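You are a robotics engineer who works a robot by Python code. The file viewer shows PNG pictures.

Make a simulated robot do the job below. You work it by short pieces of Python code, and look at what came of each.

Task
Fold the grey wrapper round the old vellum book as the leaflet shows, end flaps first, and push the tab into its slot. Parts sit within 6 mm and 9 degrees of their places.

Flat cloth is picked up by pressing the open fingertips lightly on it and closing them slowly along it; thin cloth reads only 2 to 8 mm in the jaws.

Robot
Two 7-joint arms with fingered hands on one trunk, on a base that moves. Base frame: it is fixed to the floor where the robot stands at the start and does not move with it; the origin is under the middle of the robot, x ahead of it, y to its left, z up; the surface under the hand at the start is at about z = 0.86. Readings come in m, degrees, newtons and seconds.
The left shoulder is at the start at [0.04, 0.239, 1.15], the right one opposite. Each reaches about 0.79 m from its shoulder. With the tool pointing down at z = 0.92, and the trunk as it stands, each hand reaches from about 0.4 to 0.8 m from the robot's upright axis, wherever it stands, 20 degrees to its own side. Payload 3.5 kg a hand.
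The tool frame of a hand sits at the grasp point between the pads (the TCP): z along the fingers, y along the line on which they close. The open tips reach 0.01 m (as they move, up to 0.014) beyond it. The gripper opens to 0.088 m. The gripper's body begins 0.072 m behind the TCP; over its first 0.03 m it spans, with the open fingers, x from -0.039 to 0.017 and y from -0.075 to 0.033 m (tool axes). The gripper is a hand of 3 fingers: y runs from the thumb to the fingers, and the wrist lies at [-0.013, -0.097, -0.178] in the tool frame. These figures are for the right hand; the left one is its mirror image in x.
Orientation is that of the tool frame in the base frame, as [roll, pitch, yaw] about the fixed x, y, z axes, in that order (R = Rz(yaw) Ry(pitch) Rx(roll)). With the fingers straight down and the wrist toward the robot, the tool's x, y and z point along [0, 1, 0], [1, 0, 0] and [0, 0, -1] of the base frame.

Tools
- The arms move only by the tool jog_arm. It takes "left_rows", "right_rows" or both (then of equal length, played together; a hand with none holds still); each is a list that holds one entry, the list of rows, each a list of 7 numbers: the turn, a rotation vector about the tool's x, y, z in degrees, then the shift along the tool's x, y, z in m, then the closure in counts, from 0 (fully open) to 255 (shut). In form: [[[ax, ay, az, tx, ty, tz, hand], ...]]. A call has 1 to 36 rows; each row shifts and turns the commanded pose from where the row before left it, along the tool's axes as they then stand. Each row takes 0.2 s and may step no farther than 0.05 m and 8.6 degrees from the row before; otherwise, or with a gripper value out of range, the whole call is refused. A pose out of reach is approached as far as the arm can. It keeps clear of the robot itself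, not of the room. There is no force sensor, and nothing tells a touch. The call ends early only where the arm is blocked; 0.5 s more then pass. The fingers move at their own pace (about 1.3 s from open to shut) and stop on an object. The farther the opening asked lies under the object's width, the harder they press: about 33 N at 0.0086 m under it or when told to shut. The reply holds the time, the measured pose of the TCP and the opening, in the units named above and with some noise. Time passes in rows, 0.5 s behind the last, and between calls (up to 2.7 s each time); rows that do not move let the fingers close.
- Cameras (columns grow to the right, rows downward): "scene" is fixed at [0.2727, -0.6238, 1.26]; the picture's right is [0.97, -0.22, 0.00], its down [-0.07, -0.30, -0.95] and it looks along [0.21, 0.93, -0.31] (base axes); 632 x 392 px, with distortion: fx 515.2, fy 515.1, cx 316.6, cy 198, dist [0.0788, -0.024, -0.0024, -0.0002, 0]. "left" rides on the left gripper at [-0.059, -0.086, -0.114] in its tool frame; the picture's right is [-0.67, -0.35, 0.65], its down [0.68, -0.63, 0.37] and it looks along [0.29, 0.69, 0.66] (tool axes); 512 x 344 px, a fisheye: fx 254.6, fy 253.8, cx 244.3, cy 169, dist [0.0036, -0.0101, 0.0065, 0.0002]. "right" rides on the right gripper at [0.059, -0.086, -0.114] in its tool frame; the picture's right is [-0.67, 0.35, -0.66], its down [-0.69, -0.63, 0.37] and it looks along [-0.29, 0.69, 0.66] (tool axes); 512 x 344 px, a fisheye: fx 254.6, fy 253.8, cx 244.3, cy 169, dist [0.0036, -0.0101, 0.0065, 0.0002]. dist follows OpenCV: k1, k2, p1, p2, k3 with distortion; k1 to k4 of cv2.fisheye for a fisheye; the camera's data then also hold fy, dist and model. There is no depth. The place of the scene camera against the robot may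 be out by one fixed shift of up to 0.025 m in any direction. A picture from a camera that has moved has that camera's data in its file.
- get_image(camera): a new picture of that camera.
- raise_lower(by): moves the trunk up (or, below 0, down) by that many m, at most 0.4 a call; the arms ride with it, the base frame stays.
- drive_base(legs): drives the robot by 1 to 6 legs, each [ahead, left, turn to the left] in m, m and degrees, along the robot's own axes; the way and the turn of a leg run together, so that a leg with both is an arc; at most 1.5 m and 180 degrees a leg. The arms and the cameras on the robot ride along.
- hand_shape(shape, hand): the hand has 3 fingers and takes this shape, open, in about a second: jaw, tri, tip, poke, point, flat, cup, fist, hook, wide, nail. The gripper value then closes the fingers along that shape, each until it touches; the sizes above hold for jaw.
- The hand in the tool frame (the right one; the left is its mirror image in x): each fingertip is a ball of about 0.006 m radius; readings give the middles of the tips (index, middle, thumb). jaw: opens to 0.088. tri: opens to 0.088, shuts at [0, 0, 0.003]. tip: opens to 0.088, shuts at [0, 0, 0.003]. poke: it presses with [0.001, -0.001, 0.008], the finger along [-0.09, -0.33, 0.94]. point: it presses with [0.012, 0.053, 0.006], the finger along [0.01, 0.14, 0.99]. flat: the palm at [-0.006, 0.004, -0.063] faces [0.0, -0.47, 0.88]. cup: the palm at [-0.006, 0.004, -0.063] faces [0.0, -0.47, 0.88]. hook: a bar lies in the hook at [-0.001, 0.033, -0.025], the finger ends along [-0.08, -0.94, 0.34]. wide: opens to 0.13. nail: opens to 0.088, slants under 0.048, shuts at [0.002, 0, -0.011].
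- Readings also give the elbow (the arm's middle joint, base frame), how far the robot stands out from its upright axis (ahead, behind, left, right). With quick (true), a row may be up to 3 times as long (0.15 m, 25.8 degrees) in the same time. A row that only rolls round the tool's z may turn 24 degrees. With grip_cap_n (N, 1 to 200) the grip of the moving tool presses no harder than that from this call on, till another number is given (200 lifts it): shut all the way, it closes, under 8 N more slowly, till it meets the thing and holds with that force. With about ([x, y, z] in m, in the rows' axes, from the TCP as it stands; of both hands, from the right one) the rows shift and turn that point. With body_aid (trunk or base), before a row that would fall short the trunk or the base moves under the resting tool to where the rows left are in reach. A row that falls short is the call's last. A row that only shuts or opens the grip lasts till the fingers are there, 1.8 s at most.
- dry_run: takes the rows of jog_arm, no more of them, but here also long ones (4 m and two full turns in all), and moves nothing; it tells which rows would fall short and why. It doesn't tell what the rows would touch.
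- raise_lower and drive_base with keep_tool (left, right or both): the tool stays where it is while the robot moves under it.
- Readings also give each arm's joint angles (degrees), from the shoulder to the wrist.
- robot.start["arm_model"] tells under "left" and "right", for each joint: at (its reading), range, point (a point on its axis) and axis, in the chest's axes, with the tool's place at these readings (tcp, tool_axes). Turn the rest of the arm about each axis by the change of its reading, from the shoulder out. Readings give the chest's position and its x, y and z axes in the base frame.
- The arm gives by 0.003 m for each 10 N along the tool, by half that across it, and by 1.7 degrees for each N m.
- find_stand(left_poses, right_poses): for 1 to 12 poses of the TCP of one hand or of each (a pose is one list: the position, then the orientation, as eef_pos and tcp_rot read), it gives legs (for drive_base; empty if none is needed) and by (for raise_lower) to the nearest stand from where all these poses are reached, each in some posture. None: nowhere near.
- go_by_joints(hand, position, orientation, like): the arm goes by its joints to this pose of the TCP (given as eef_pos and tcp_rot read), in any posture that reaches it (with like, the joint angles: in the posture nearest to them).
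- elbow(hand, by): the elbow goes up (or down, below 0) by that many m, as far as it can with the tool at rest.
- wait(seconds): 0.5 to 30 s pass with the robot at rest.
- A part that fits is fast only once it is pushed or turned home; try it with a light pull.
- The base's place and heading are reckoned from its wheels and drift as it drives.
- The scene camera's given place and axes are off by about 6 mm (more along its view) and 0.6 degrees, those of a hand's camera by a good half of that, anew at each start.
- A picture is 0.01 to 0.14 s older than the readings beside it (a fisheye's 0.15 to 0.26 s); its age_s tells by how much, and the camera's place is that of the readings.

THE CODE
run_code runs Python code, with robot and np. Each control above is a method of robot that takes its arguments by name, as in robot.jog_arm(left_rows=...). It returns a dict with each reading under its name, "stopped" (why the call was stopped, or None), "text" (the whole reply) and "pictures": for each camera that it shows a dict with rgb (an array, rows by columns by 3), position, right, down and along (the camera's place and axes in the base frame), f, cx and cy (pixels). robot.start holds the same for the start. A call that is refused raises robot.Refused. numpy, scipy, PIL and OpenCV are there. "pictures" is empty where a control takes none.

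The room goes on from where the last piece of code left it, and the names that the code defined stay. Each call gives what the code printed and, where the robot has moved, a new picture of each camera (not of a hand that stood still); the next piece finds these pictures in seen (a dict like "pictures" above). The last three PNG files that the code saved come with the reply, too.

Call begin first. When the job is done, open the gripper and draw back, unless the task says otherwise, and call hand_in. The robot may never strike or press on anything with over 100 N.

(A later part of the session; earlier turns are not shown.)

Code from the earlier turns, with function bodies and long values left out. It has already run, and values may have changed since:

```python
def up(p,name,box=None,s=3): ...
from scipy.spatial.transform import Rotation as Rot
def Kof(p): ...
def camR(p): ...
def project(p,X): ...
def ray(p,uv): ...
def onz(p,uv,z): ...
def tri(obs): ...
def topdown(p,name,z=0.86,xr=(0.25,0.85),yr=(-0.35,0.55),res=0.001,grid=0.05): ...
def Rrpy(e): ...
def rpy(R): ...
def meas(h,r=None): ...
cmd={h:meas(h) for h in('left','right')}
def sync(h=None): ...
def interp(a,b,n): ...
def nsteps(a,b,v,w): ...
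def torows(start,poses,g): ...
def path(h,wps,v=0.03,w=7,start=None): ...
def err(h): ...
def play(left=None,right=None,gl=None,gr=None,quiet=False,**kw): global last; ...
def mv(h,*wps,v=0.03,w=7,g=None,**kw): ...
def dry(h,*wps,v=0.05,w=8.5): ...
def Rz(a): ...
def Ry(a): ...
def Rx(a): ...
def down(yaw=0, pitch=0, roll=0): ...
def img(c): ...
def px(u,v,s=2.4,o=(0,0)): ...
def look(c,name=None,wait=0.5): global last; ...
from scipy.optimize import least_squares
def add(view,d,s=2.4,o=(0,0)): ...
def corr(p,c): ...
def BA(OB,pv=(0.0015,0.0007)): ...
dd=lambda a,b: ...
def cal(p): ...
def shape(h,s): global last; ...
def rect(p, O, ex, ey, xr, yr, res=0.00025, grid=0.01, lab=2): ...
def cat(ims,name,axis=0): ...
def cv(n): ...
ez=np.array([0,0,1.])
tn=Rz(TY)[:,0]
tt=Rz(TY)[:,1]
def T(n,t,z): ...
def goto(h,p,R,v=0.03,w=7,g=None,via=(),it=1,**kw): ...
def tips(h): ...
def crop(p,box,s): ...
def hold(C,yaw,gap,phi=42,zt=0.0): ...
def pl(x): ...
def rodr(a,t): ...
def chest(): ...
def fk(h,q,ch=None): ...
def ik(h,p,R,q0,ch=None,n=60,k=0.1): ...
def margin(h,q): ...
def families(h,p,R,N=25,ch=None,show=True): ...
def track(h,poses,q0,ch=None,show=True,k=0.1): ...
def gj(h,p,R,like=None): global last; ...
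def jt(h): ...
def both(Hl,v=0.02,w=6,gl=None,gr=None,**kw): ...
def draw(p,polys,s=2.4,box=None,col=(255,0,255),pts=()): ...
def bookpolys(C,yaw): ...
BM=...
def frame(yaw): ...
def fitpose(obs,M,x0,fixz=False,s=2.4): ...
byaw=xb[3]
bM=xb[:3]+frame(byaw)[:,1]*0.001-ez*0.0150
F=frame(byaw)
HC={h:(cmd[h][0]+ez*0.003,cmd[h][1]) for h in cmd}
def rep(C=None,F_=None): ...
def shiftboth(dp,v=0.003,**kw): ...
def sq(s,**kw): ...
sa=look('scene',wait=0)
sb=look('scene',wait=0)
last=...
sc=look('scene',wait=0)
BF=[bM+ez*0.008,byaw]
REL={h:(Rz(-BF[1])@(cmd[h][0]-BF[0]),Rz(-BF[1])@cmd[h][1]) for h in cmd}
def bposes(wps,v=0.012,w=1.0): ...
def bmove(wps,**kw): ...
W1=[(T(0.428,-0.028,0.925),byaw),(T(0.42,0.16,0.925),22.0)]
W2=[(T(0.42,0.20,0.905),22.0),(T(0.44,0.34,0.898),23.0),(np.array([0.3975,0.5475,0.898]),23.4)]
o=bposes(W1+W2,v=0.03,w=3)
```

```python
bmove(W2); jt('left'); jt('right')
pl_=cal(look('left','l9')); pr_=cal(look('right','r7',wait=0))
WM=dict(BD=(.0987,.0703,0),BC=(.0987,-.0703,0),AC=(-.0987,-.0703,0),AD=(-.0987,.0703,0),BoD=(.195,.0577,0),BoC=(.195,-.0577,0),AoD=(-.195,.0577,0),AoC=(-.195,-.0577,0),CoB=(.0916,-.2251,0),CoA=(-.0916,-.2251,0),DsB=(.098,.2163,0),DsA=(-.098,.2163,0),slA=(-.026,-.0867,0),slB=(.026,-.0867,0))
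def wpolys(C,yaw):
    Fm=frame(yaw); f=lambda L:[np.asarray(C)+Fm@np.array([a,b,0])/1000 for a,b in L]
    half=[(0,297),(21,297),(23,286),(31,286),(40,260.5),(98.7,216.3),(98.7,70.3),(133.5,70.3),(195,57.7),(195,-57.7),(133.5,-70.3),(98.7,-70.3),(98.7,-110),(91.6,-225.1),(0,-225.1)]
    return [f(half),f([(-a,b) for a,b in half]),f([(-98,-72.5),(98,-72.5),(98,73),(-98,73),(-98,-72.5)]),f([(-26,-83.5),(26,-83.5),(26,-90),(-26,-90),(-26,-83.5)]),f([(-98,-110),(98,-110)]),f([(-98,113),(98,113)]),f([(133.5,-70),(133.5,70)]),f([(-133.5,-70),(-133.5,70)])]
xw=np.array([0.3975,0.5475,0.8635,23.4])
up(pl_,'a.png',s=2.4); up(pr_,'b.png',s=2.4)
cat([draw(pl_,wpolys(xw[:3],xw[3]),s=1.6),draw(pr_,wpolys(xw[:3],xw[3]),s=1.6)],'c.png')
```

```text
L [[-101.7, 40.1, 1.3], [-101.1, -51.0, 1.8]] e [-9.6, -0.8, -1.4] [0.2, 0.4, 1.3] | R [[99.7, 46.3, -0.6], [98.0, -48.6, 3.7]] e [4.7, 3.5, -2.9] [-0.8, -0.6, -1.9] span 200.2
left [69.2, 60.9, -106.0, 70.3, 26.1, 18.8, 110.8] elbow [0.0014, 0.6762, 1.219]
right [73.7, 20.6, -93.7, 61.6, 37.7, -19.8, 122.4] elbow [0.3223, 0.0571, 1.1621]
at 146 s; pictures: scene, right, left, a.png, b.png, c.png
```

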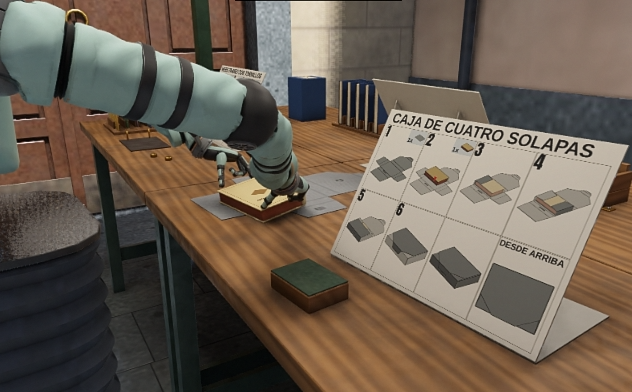

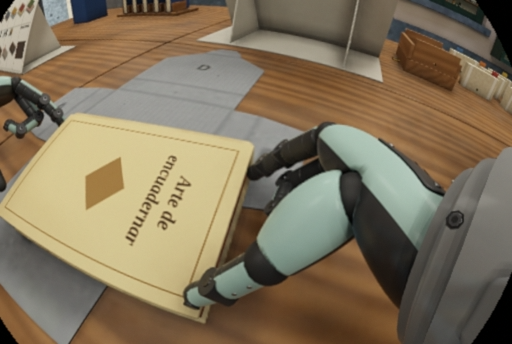

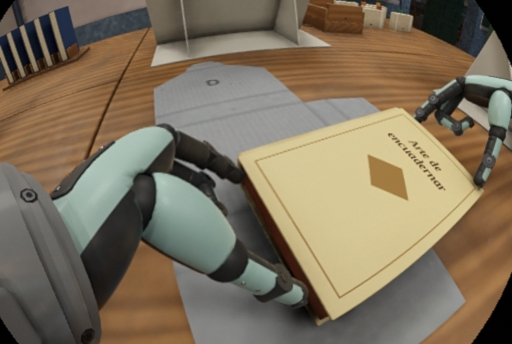

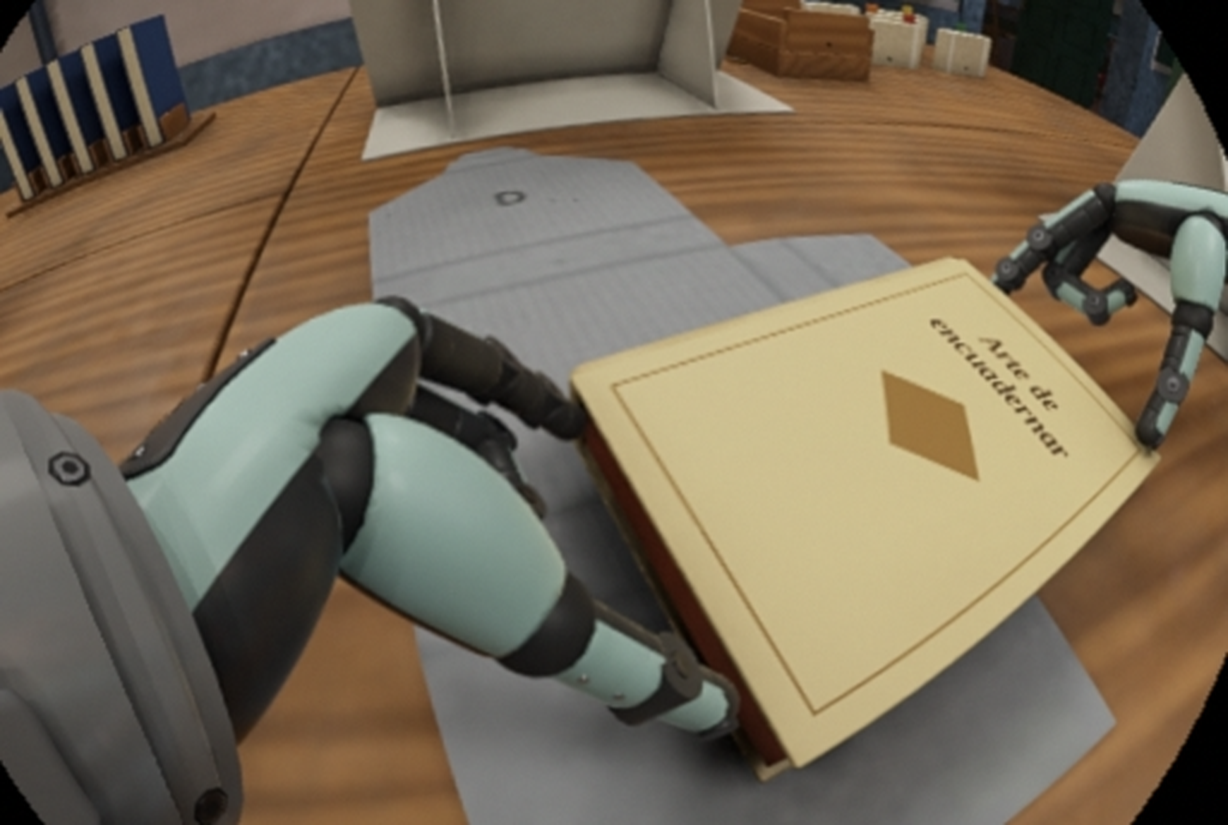

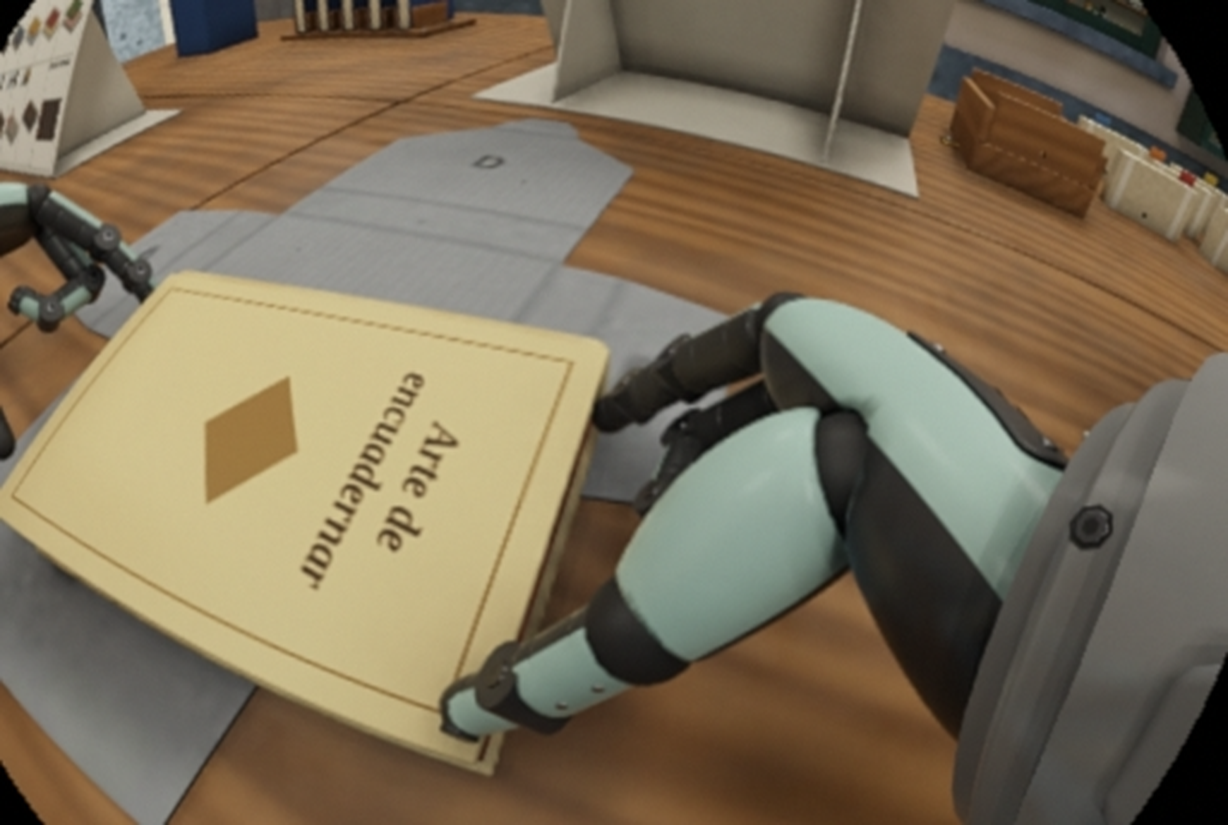

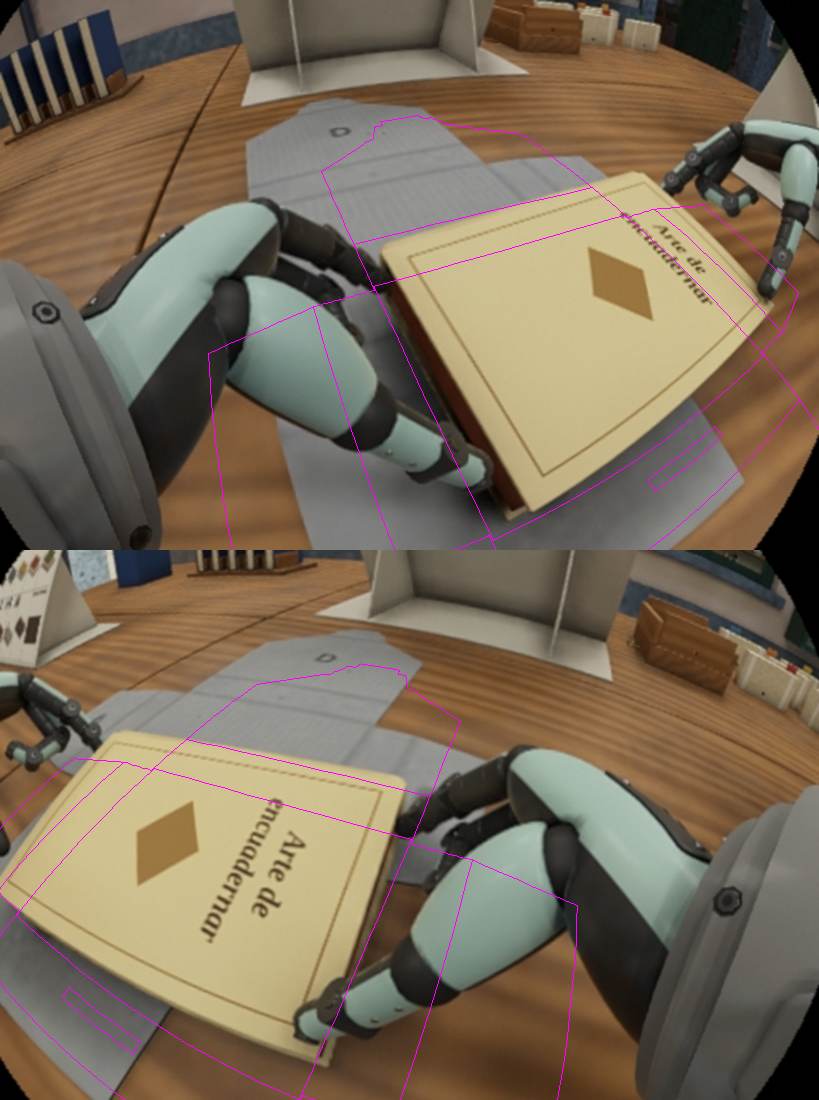

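```python
oL=(pl_,dict(fsb=(613,385),ffb=(814,714),fst=(966,273),ds=(882,371),db=(890,444),df=(979,481),dt=(965,405)))
oR=(pr_,dict(fst=(573,363),fsb=(173,288),ffb=(12,497),ds=(289,376),dt=(298,451),df=(206,502),db=(205,423)))
def fit6(obs,M,x0,s=2.4):
    def RR(x): return frame(x[3])@Rx(x[4])@Ry(x[5])
    def f(x):
        r=[]
        for p,d in obs:
            X=x[:3]+np.array([M[k] for k in d])@RR(x).T
            r+=list((project(p,X)-np.array([px(*d[k],s=s) for k in d])).ravel())
        return np.array(r)
    r=least_squares(f,np.array(x0,float),x_scale=[.001,.001,.001,1,1,1]); print(r.x.round(4),'rms',np.sqrt(np.mean(r.fun**2)).round(2)); return r.x,RR(r.x)
x6,R6=fit6([oL,oR],BM,[0.39,0.55,0.91,23,0,0])
for a in (-1,1):
    for b in (-1,1): print(a,b,(x6[:3]+R6@[a*.0955,b*.0625,-.032]).round(4))
for h in cmd: print(h,((tips(h)-x6[:3])@R6*1000).round(1)[[0,2]])
xw=fitpose([(pl_,dict(DsA=(369,214),DsB=(635,163),BD=(729,246),BoD=(871,234),CoB=(1115,721))),(pr_,dict(DsB=(633,172),BD=(563,263),AD=(281,213),AoD=(182,211),DsA=(399,140)))],WM,xw,fixz=True)
print(xw[:3]@tn,xw[:3]@tt)
up(seen['scene'],'a.png',(170,140,380,260),5)
```

```text
[ 0.3951  0.5451  0.9005 27.6625  6.7978  0.4687] rms 0.79
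-1 -1 [0.299  0.6028 0.8621]
-1 1 [0.4089 0.6605 0.8769]
1 -1 [0.3878 0.4338 0.8606]
1 1 [0.4977 0.4914 0.8754]
left [[ -99.5   50.    -8.6]
 [-105.9  -39.8    3.5]]
right [[101.9  41.1  -6.7]
 [ 92.6 -51.3   6. ]]
[ 0.473   0.6514  0.8635 22.2473] rms px 1.03
0.6461083149058754 0.4801090632453305
at 146 s; pictures: a.png
```

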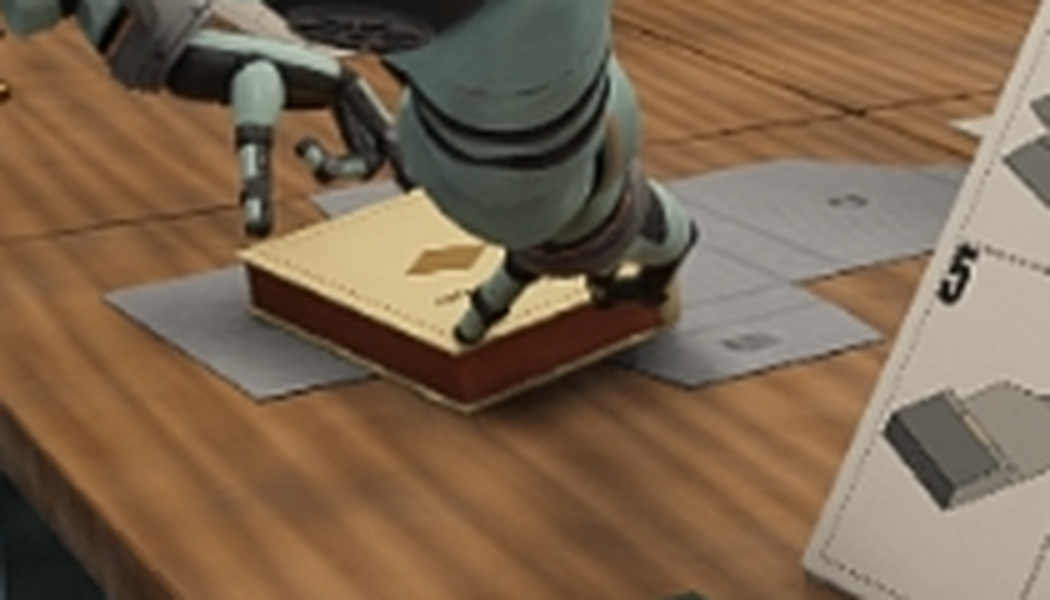

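```python
piv=x6[:3]+R6@[0,-.0625,-.032]; ax=R6[:,0]
def swing(a): 
    Q=Rot.from_rotvec(ax*np.radians(a)).as_matrix(); return {h:(piv+Q@(cmd[h][0]-piv),Q@cmd[h][1]) for h in cmd}
both(swing(-6.3),v=0.002,w=0.8,quiet=True)
for h in cmd: print(h,tips(h).round(4)[[0,2]],err(h))
u=frame(25)[:,0]
both({'left':(cmd['left'][0]-u*0.016+ez*0.001,cmd['left'][1]),'right':(cmd['right'][0]+u*0.016+ez*0.001,cmd['right'][1])},v=0.003)
both({'left':(cmd['left'][0]-u*0.03+ez*0.10,cmd['left'][1]),'right':(cmd['right'][0]+u*0.02+ez*0.10,cmd['right'][1])},v=0.02)
```

```text
left [[0.3998 0.658  0.8872]
 [0.3164 0.6203 0.8977]] (array([-0.0025,  0.007 , -0.0011]), array([ 0.3, -0.2,  1.5]))
right [[0.4835 0.4755 0.8875]
 [0.399  0.4404 0.9007]] (array([ 0.0054, -0.0036, -0.0016]), array([-0.9,  0.5, -1.7]))
left t 152.9 [0.3557, 0.6487, 0.8953] [-171.5, 42.5, 119.1] open 0.0812 err [-0.0012 -0.0015 -0.0004] [-0.3 -0.2 -0.1]
right t 152.9 [0.4468, 0.4475, 0.8938] [-171.7, -40.9, 107.7] open 0.0819 err [ 0.0008  0.0002 -0.0035] [-0.3 -0.1 -0.2]
left t 154.7 [0.3443, 0.6767, 0.9955] [-171.4, 42.4, 119.3] open 0.0813 err [ 0.0001 -0.0007 -0.0002] [-0.3 -0.   0.1]
right t 154.7 [0.4563, 0.4288, 0.9935] [-171.7, -40.9, 107.7] open 0.0814 err [ 0.0018 -0.0003 -0.0038] [-0.3 -0.1 -0.2]
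at 155 s; pictures: scene, right, left
```

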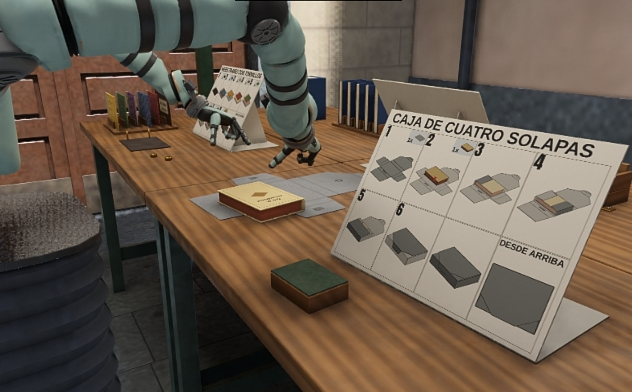

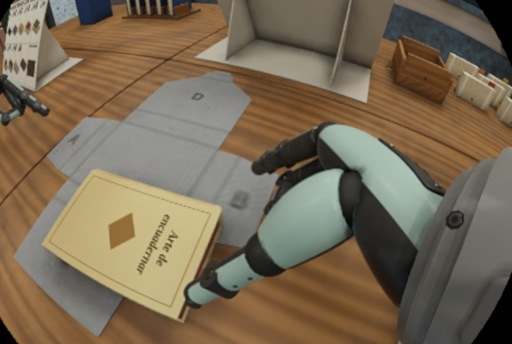

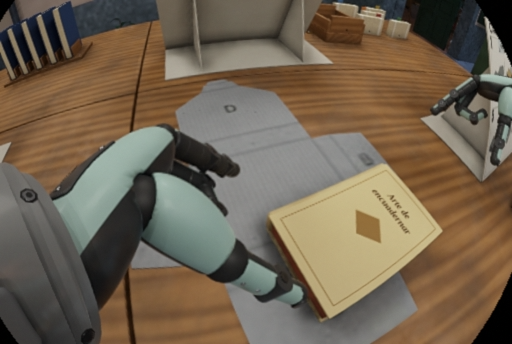

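```python
cur=np.array(last['robot x, y, heading']); goal=T(0.0,0.43,0)
dl=Rz(-cur[2])@(goal-np.r_[cur[:2],0]); print(dl)
last=robot.drive_base(legs=[[float(dl[0]),float(dl[1]),0.0]],keep_tool='both'); sync(); print(last['stopped'],last['robot x, y, heading'],last['stands out']); jt('left'); jt('right')
both(hold([0.395,0.545,0.98],25,0.04))
pl_=cal(look('left','l10')); pr_=cal(look('right','r8',wait=0))
up(pl_,'a.png',s=2.4); up(pr_,'b.png',s=2.4)
```

```text
[0.04066305 0.2397693  0.        ]
None [-0.1261, 0.3997, 21.9] [0.604, 0.251, 0.462, 0.49]
left [90.1, 53.2, -110.5, 97.9, 30.2, -14.7, 143.4] elbow [0.0152, 0.8666, 1.2973]
right [97.3, 60.8, -129.6, 90.3, 45.3, 12.7, 112.1] elbow [0.2895, 0.1167, 1.3315]
left t 163.8 [0.3349, 0.6755, 0.9827] [-179.8, 42.0, 115.0] open 0.0813 err [0.0003 0.001  0.0012] [-0.1  0.1 -0.1]
right t 163.8 [0.4541, 0.4155, 0.9817] [179.6, -42.1, 115.0] open 0.0814 err [-0.0013 -0.      0.0002] [ 0.2 -0.2 -0.3]
at 164 s; pictures: scene, right, left, a.png, b.png
```

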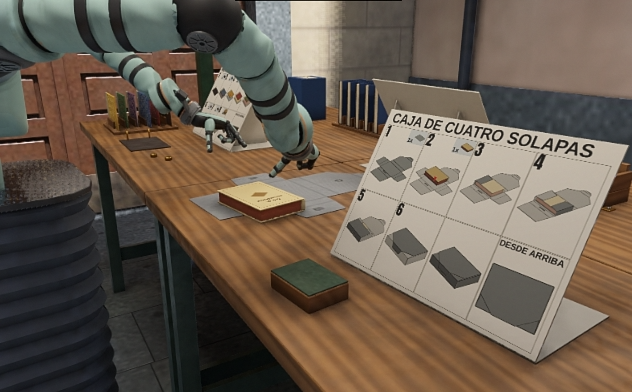

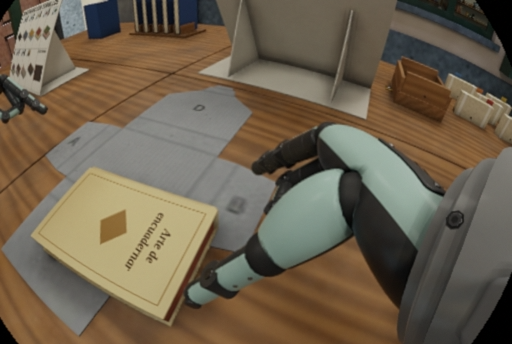

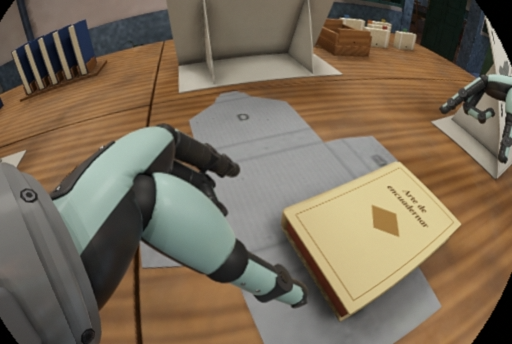

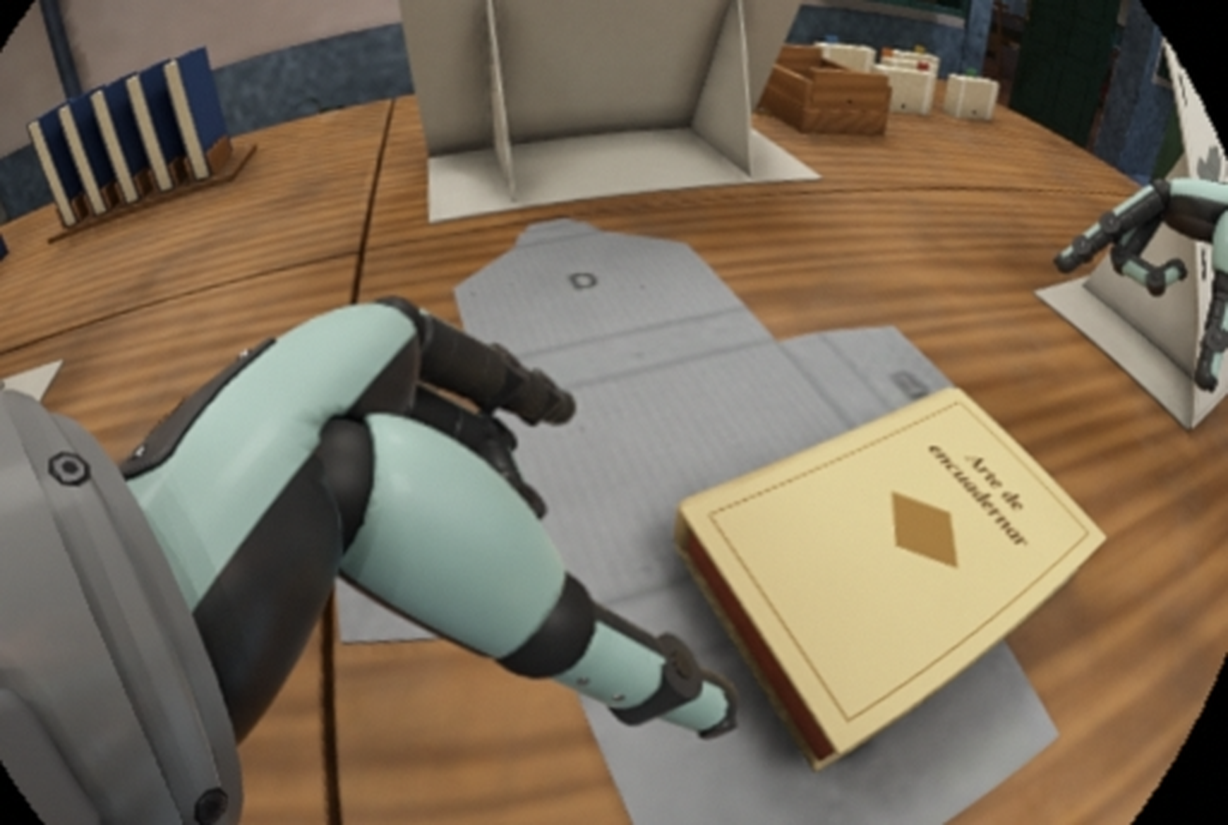

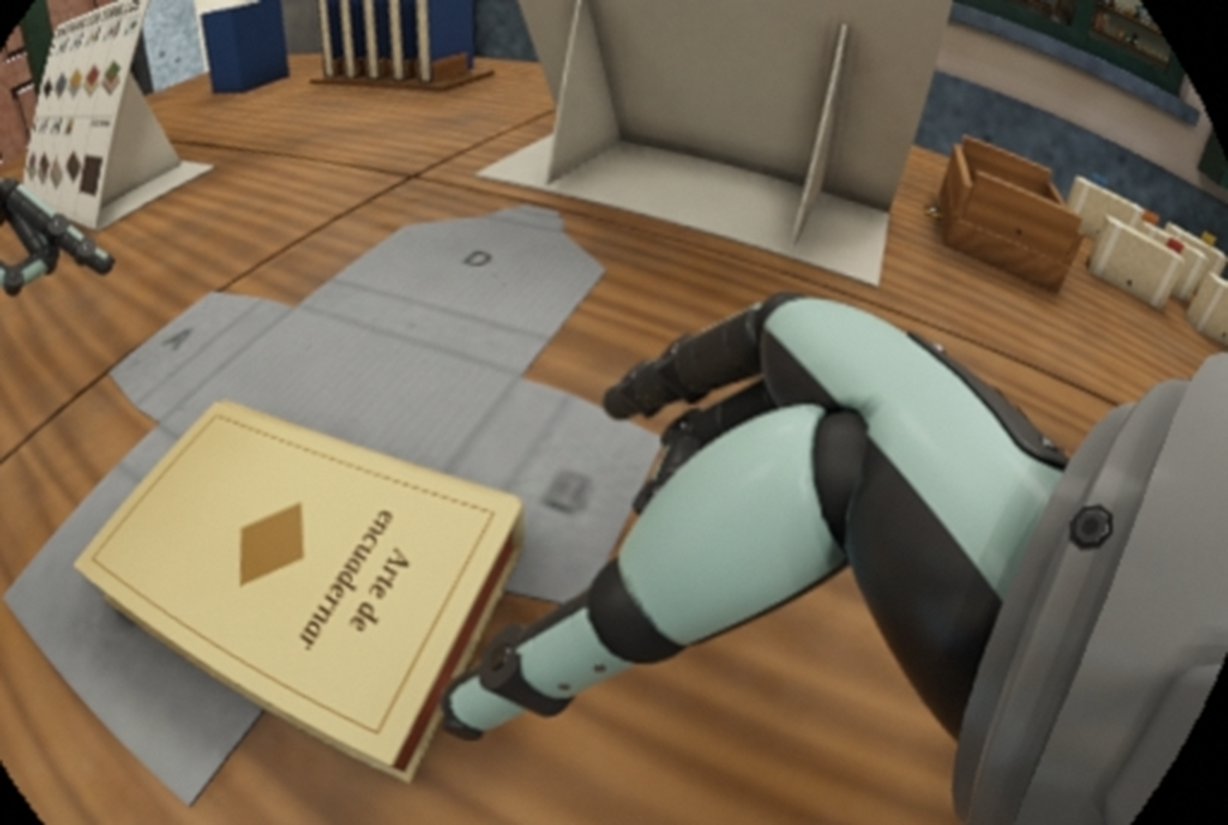

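```python
oL=(pl_,dict(fsb=(710,515),ffb=(847,720),fft=(1089,533),fst=(956,401),ds=(892,491),dt=(950,513),df=(958,567),db=(897,545)))
oR=(pr_,dict(fsb=(217,416),fst=(493,511),fft=(378,729),ffb=(91,566),ds=(301,502),dt=(304,556),df=(240,586),db=(239,527)))
wL=(pl_,dict(DsA=(454,291),DsB=(686,243),BD=(776,342),BoD=(895,326),CoB=(1058,736),AoC=(342,642)))
wR=(pr_,dict(DsA=(404,226),DsB=(605,270),BD=(523,376),AD=(296,307),AoD=(213,292),AoC=(110,373),AC=(157,424),CoA=(5,598),CoB=(190,805),BoD=(659,435)))
for o in ([oL],[oR],[oL,oR]): xb=fitpose(o,BM,[0.395,0.545,0.895,27])
for o in ([wL],[wR],[wL,wR]): xw=fitpose(o,WM,xw)
byaw=xb[3]; F=frame(byaw); bM=np.r_[xb[:2],0.8785]
def hold2(C,yaw,gap,toe=3.0,phi=42):
    u=Rz(yaw-90)[:,0]; out={}
    for h,sg in (('right',1),('left',-1)):
        R=down(yaw-sg*toe,0,sg*phi)
        out[h]=(np.asarray(C)+u*sg*(0.100+gap)-R@np.array([0,0,0.001]),R)
    return out
sync(); both(hold2(bM+ez*0.03,byaw,0.025),v=0.02)
sync(); both(hold2(bM,byaw,0.009),v=0.008)
sync(); both(hold2(bM,byaw,0.009),v=0.008); rep(); jt('left'); jt('right')
```

```text
[ 0.3963  0.5377  0.8934 27.2076] rms px 0.43
[ 0.3961  0.5371  0.893  27.7   ] rms px 0.69
[ 0.3964  0.5374  0.8929 27.4344] rms px 0.64
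[ 0.4697  0.6418  0.8621 22.2129] rms px 0.48
[ 0.472   0.6393  0.8623 22.3393] rms px 0.68
[ 0.4715  0.6408  0.8612 22.2693] rms px 0.85
left t 168.4 [0.3384, 0.6492, 0.9096] [-179.9, 42.0, 120.5] open 0.0813 err [-0.      0.0003  0.0004] [-0.   0.1 -0. ]
right t 168.4 [0.4557, 0.428, 0.9072] [-179.7, -41.9, 114.6] open 0.0814 err [ 0.0015  0.0021 -0.002 ] [-0.2  0.2  0.4]
left t 169.8 [0.3468, 0.6339, 0.878] [-179.9, 42.0, 120.5] open 0.0813 err [ 0.001  -0.0008 -0.0012] [-0.   0.1 -0. ]
right t 169.8 [0.4476, 0.4412, 0.88] [179.9, -42.2, 114.5] open 0.0814 err [0.0007 0.0011 0.0008] [ 0.2  0.  -0. ]
left t 170.6 [0.3438, 0.6355, 0.879] [179.2, 41.9, 119.9] open 0.0813 err [-0.002   0.0008 -0.0002] [ 0.4 -0.5  0. ]
right t 170.6 [0.4467, 0.4392, 0.8806] [179.4, -41.9, 114.9] open 0.0814 err [-0.0002 -0.0009  0.0014] [ 0.1 -0.4  0.1]
L [[-112.9, 46.7, -0.9], [-107.3, -51.5, -1.2]] e [-1.6, -1.4, -0.2] [0.6, 0.1, 0.0] | R [[111.6, 48.6, 0.4], [106.6, -51.5, 0.6]] e [0.7, -0.6, 1.4] [0.4, -0.1, 0.1] span 219.2
left [59.2, 42.2, -87.7, 90.4, 10.9, -34.5, 146.7] elbow [-0.0037, 0.8519, 1.1457]
right [63.3, 54.7, -96.4, 79.3, 44.9, 4.7, 91.0] elbow [0.2816, 0.0989, 1.1873]
at 171 s; pictures: scene, right, left
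```

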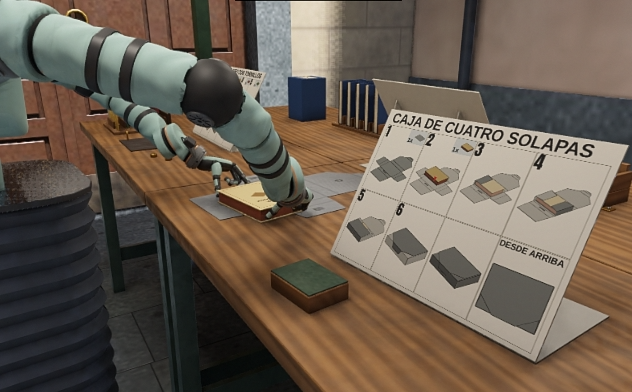

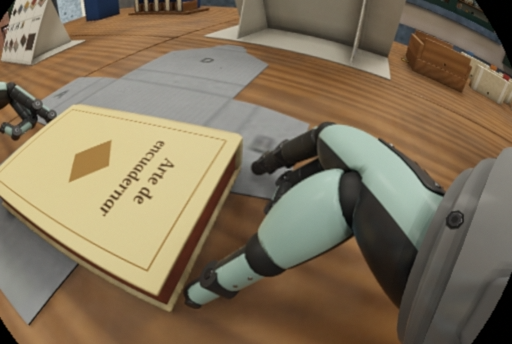

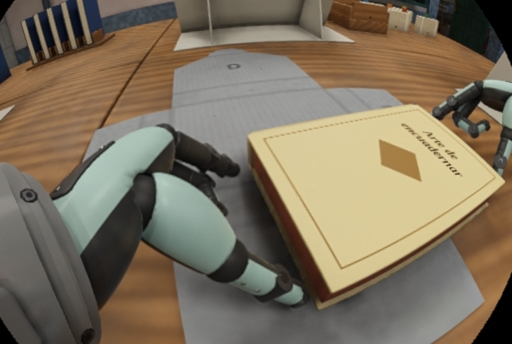

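```python
bM=bM+F[:,1]*0.002-ez*0.001
for g in [0.001,-0.004,-0.008]:
    both(hold2(bM,byaw,g,toe=1.8),v=0.002,quiet=True); rep()
last=robot.wait(seconds=1.0); rep()
BF=[bM.copy(),byaw]
REL={h:(Rz(-BF[1])@(cmd[h][0]-BF[0]),Rz(-BF[1])@cmd[h][1]) for h in cmd}
sa=look('scene',wait=0)
bmove([(bM+ez*0.009,byaw)],v=0.003)
pl_=cal(look('left')); pr_=cal(look('right',wait=0)); sb=look('scene',wait=0); rep(BF[0])
cat([crop(x,(180,160,360,240),6) for x in (sa,sb)],'c.png')
up(pl_,'a.png',s=2.4); up(pr_,'b.png',s=2.4)
```

```text
L [[-104.4, 47.0, -1.7], [-100.9, -52.3, -1.4]] e [-2.0, -1.2, -0.9] [0.4, 0.1, 0.1] | R [[103.3, 47.8, 0.0], [99.9, -52.4, 0.6]] e [1.2, -1.4, 1.2] [0.2, -0.0, -0.2] span 204.2
L [[-101.9, 46.4, -0.7], [-102.0, -52.6, -2.6]] e [-4.9, -1.8, 0.1] [0.4, 0.1, -0.2] | R [[99.6, 47.0, -1.7], [98.2, -53.6, -2.4]] e [2.6, -2.2, -0.5] [0.2, -0.1, -0.1] span 200.9
L [[-100.0, 51.1, 0.4], [-101.7, -50.4, -1.9]] e [-6.6, -0.7, 0.3] [0.3, 0.4, -0.8] | R [[100.5, 47.2, -0.6], [98.9, -51.7, -1.3]] e [6.4, -2.3, 0.4] [-0.1, -0.3, 0.3] span 200.5
L [[-101.3, 48.7, 0.7], [-101.2, -53.0, -2.0]] e [-6.0, -1.6, 0.7] [0.4, 0.4, -0.5] | R [[99.7, 43.1, -0.9], [99.1, -52.2, -0.6]] e [6.7, -0.8, 0.9] [0.4, -0.4, -0.2] span 200.7
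L [[-101.9, 47.9, -4.4], [-102.8, -48.5, -6.3]] e [-7.4, -0.3, -2.7] [0.5, 0.5, 0.1] | R [[97.8, 40.8, -2.1], [98.8, -47.1, -1.2]] e [6.1, -0.5, 0.1] [0.1, -0.5, -0.6] span 200.7
L [[-100.4, 48.9, -3.2], [-103.5, -47.4, -6.2]] e [-7.7, -0.4, -2.7] [0.5, 0.5, 0.1] | R [[98.2, 41.0, -2.5], [99.0, -47.3, -1.1]] e [6.3, -0.6, 0.2] [0.1, -0.5, -0.6] span 200.6
at 179 s; pictures: scene, right, left, c.png, a.png, b.png
```

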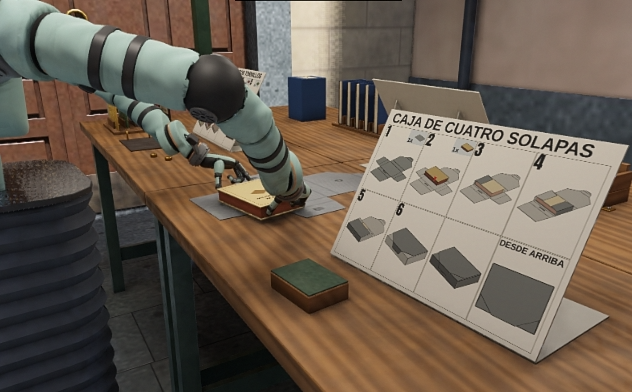

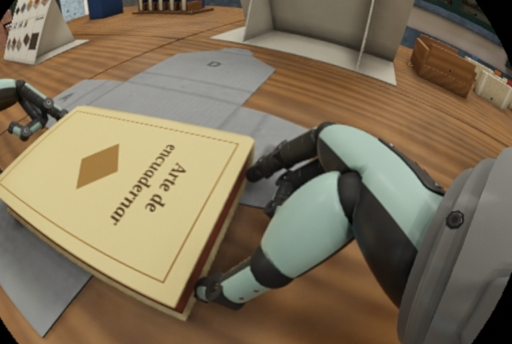

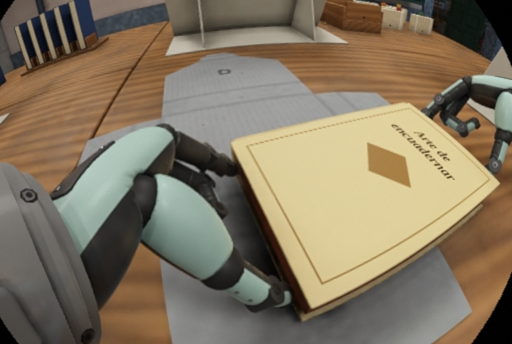

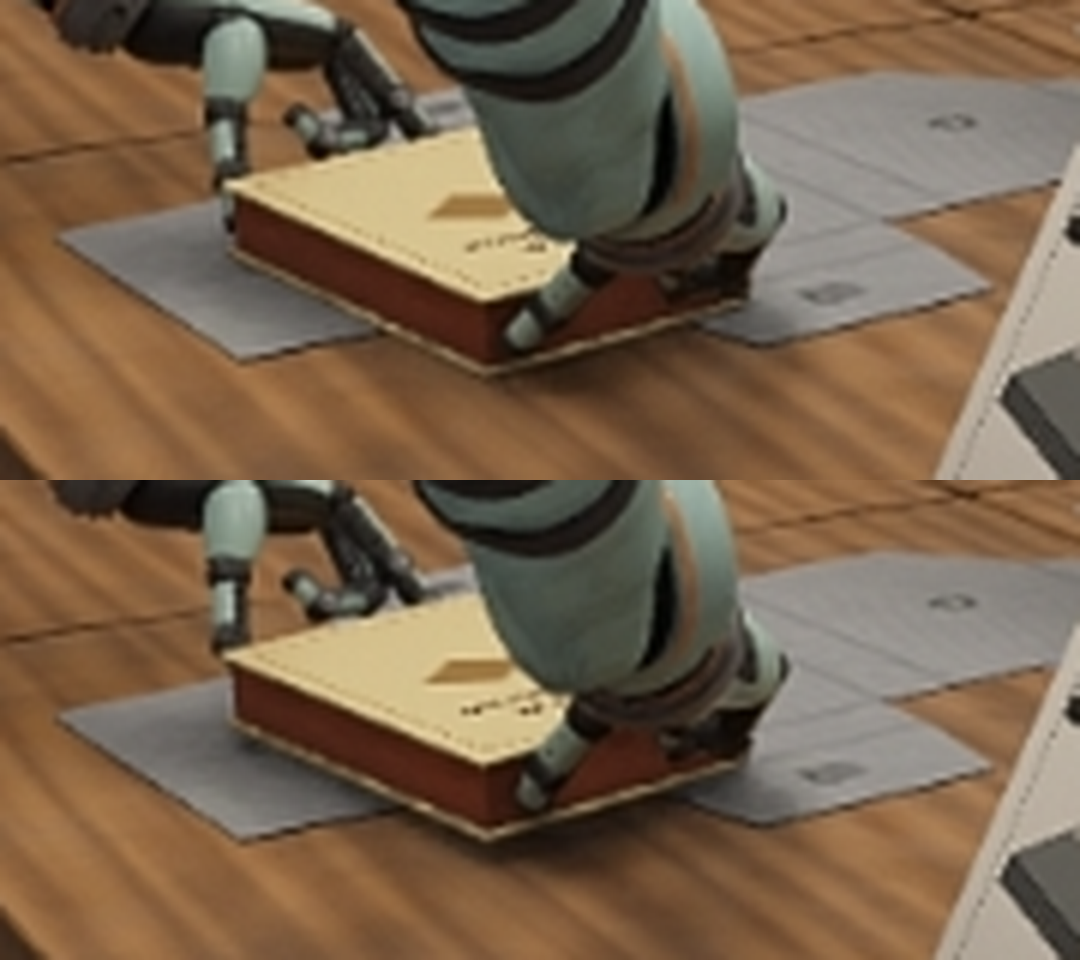

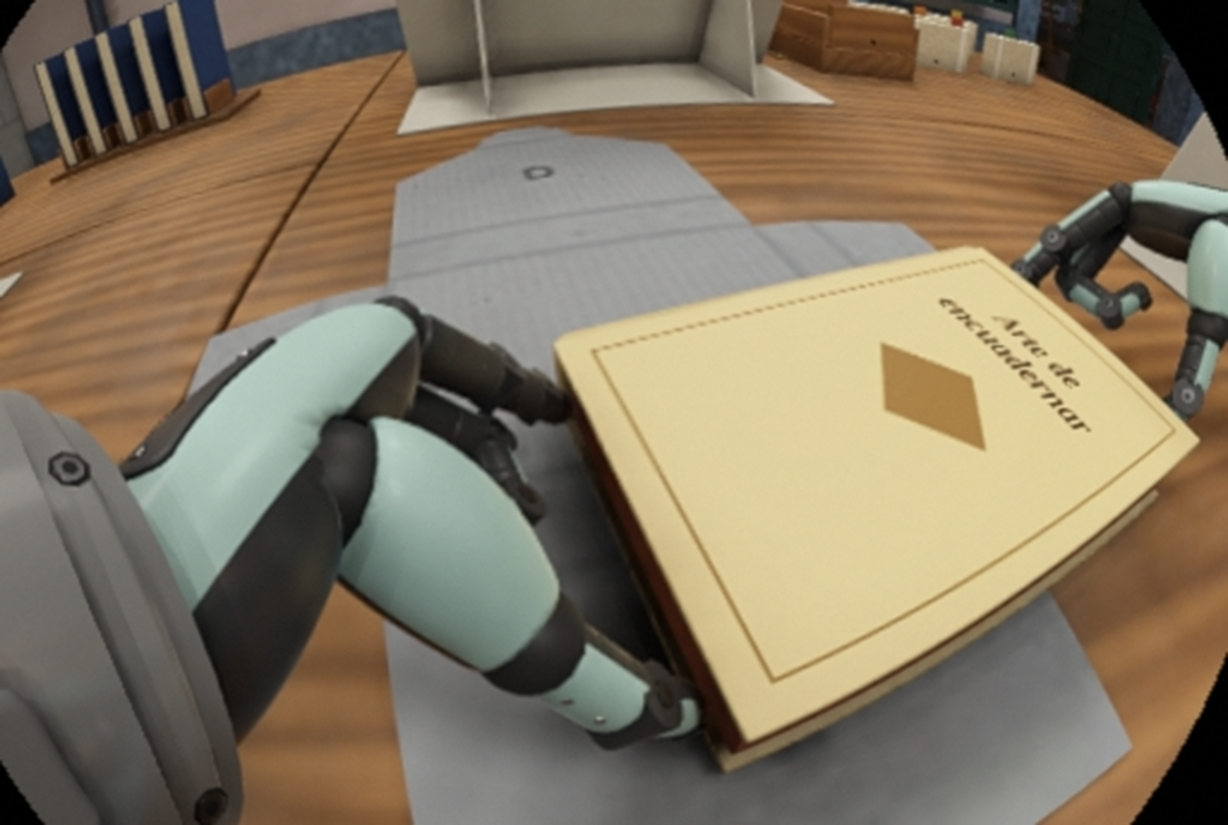

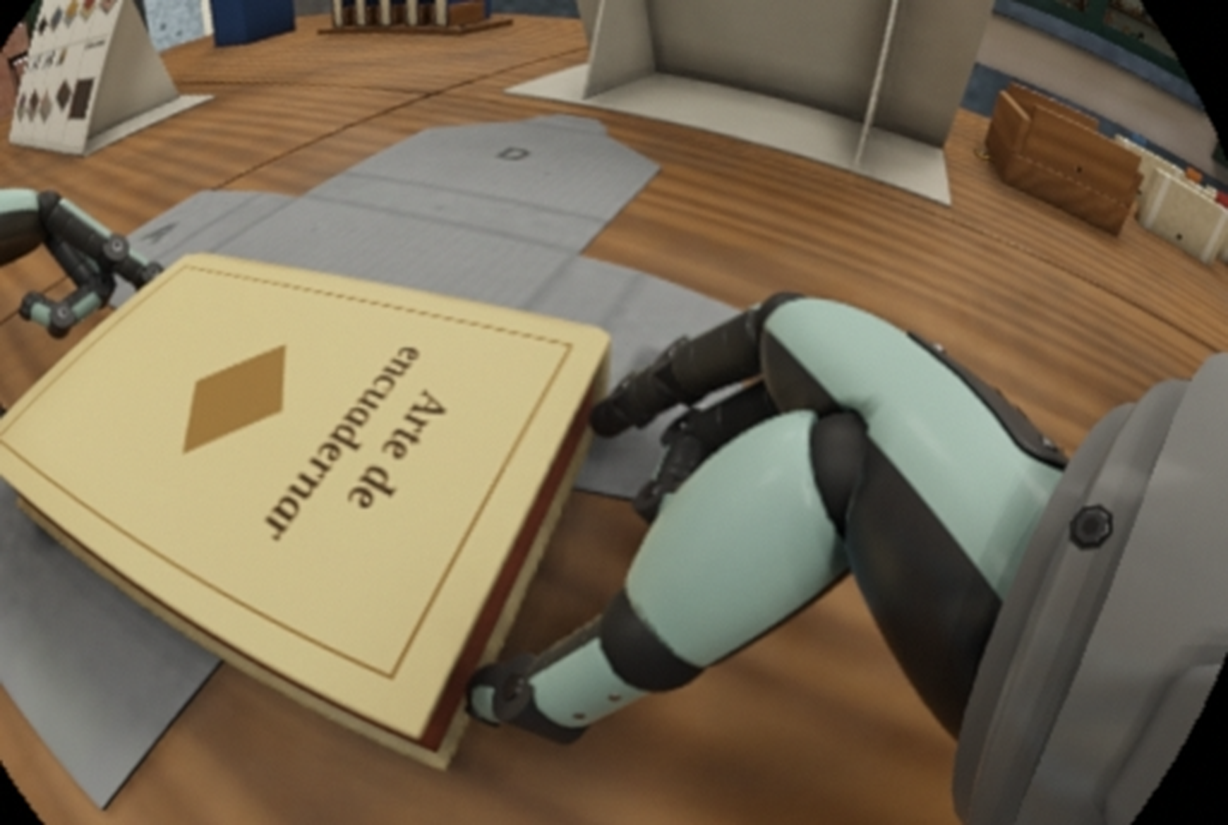

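```python
Fw=frame(xw[3]); tg=np.r_[(xw[:3]+Fw[:,1]*0.0025+Fw[:,0]*0.001)[:2],BF[0][2]+0.008]
Wp=[(BF[0]+ez*0.008,BF[1]),(tg,xw[3])]
o=bposes(Wp,v=0.03,w=3)
txt=robot.dry_run(left_rows=[torows(cmd['left'],o['left'],0)],right_rows=[torows(cmd['right'],o['right'],0)])['text']; print(txt)
if txt.startswith('every'):
    bmove(Wp,v=0.007); jt('left'); jt('right')
    pl_=cal(look('left')); pr_=cal(look('right',wait=0)); rep(BF[0],frame(BF[1]))
    up(pl_,'a.png',s=2.4); up(pr_,'b.png',s=2.4)
```

```text
every row is in reach
left fingertips at the last pose, as now bent (base frame): [[0.484, 0.746, 0.895], [0.422, 0.754, 0.92], [0.392, 0.711, 0.892]]
right fingertips at the last pose, as now bent (base frame): [[0.545, 0.571, 0.893], [0.516, 0.523, 0.921], [0.466, 0.535, 0.893]]
L [[-100.7, 50.2, -0.1], [-101.2, -47.6, -1.9]] e [-7.6, 0.8, -0.7] [0.4, 0.6, -0.3] | R [[98.6, 40.2, -2.0], [102.1, -46.2, -2.5]] e [8.1, -1.1, -0.9] [0.2, -0.9, 0.0] span 201.3
left [74.3, 33.9, -106.3, 51.8, 16.3, 8.9, 134.7] elbow [0.0543, 0.8147, 1.1877]
right [79.7, 30.2, -119.8, 50.2, 50.7, 13.2, 109.7] elbow [0.2944, 0.2448, 1.2042]
L [[-100.0, 47.9, -2.4], [-101.0, -48.1, -1.7]] e [-7.7, 1.4, -0.6] [0.3, 0.7, -0.1] | R [[99.2, 40.1, -2.5], [102.5, -46.6, -3.2]] e [8.3, -1.1, -1.1] [0.2, -0.9, 0.0] span 201.3
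at 187 s; pictures: scene, right, left, a.png, b.png
```

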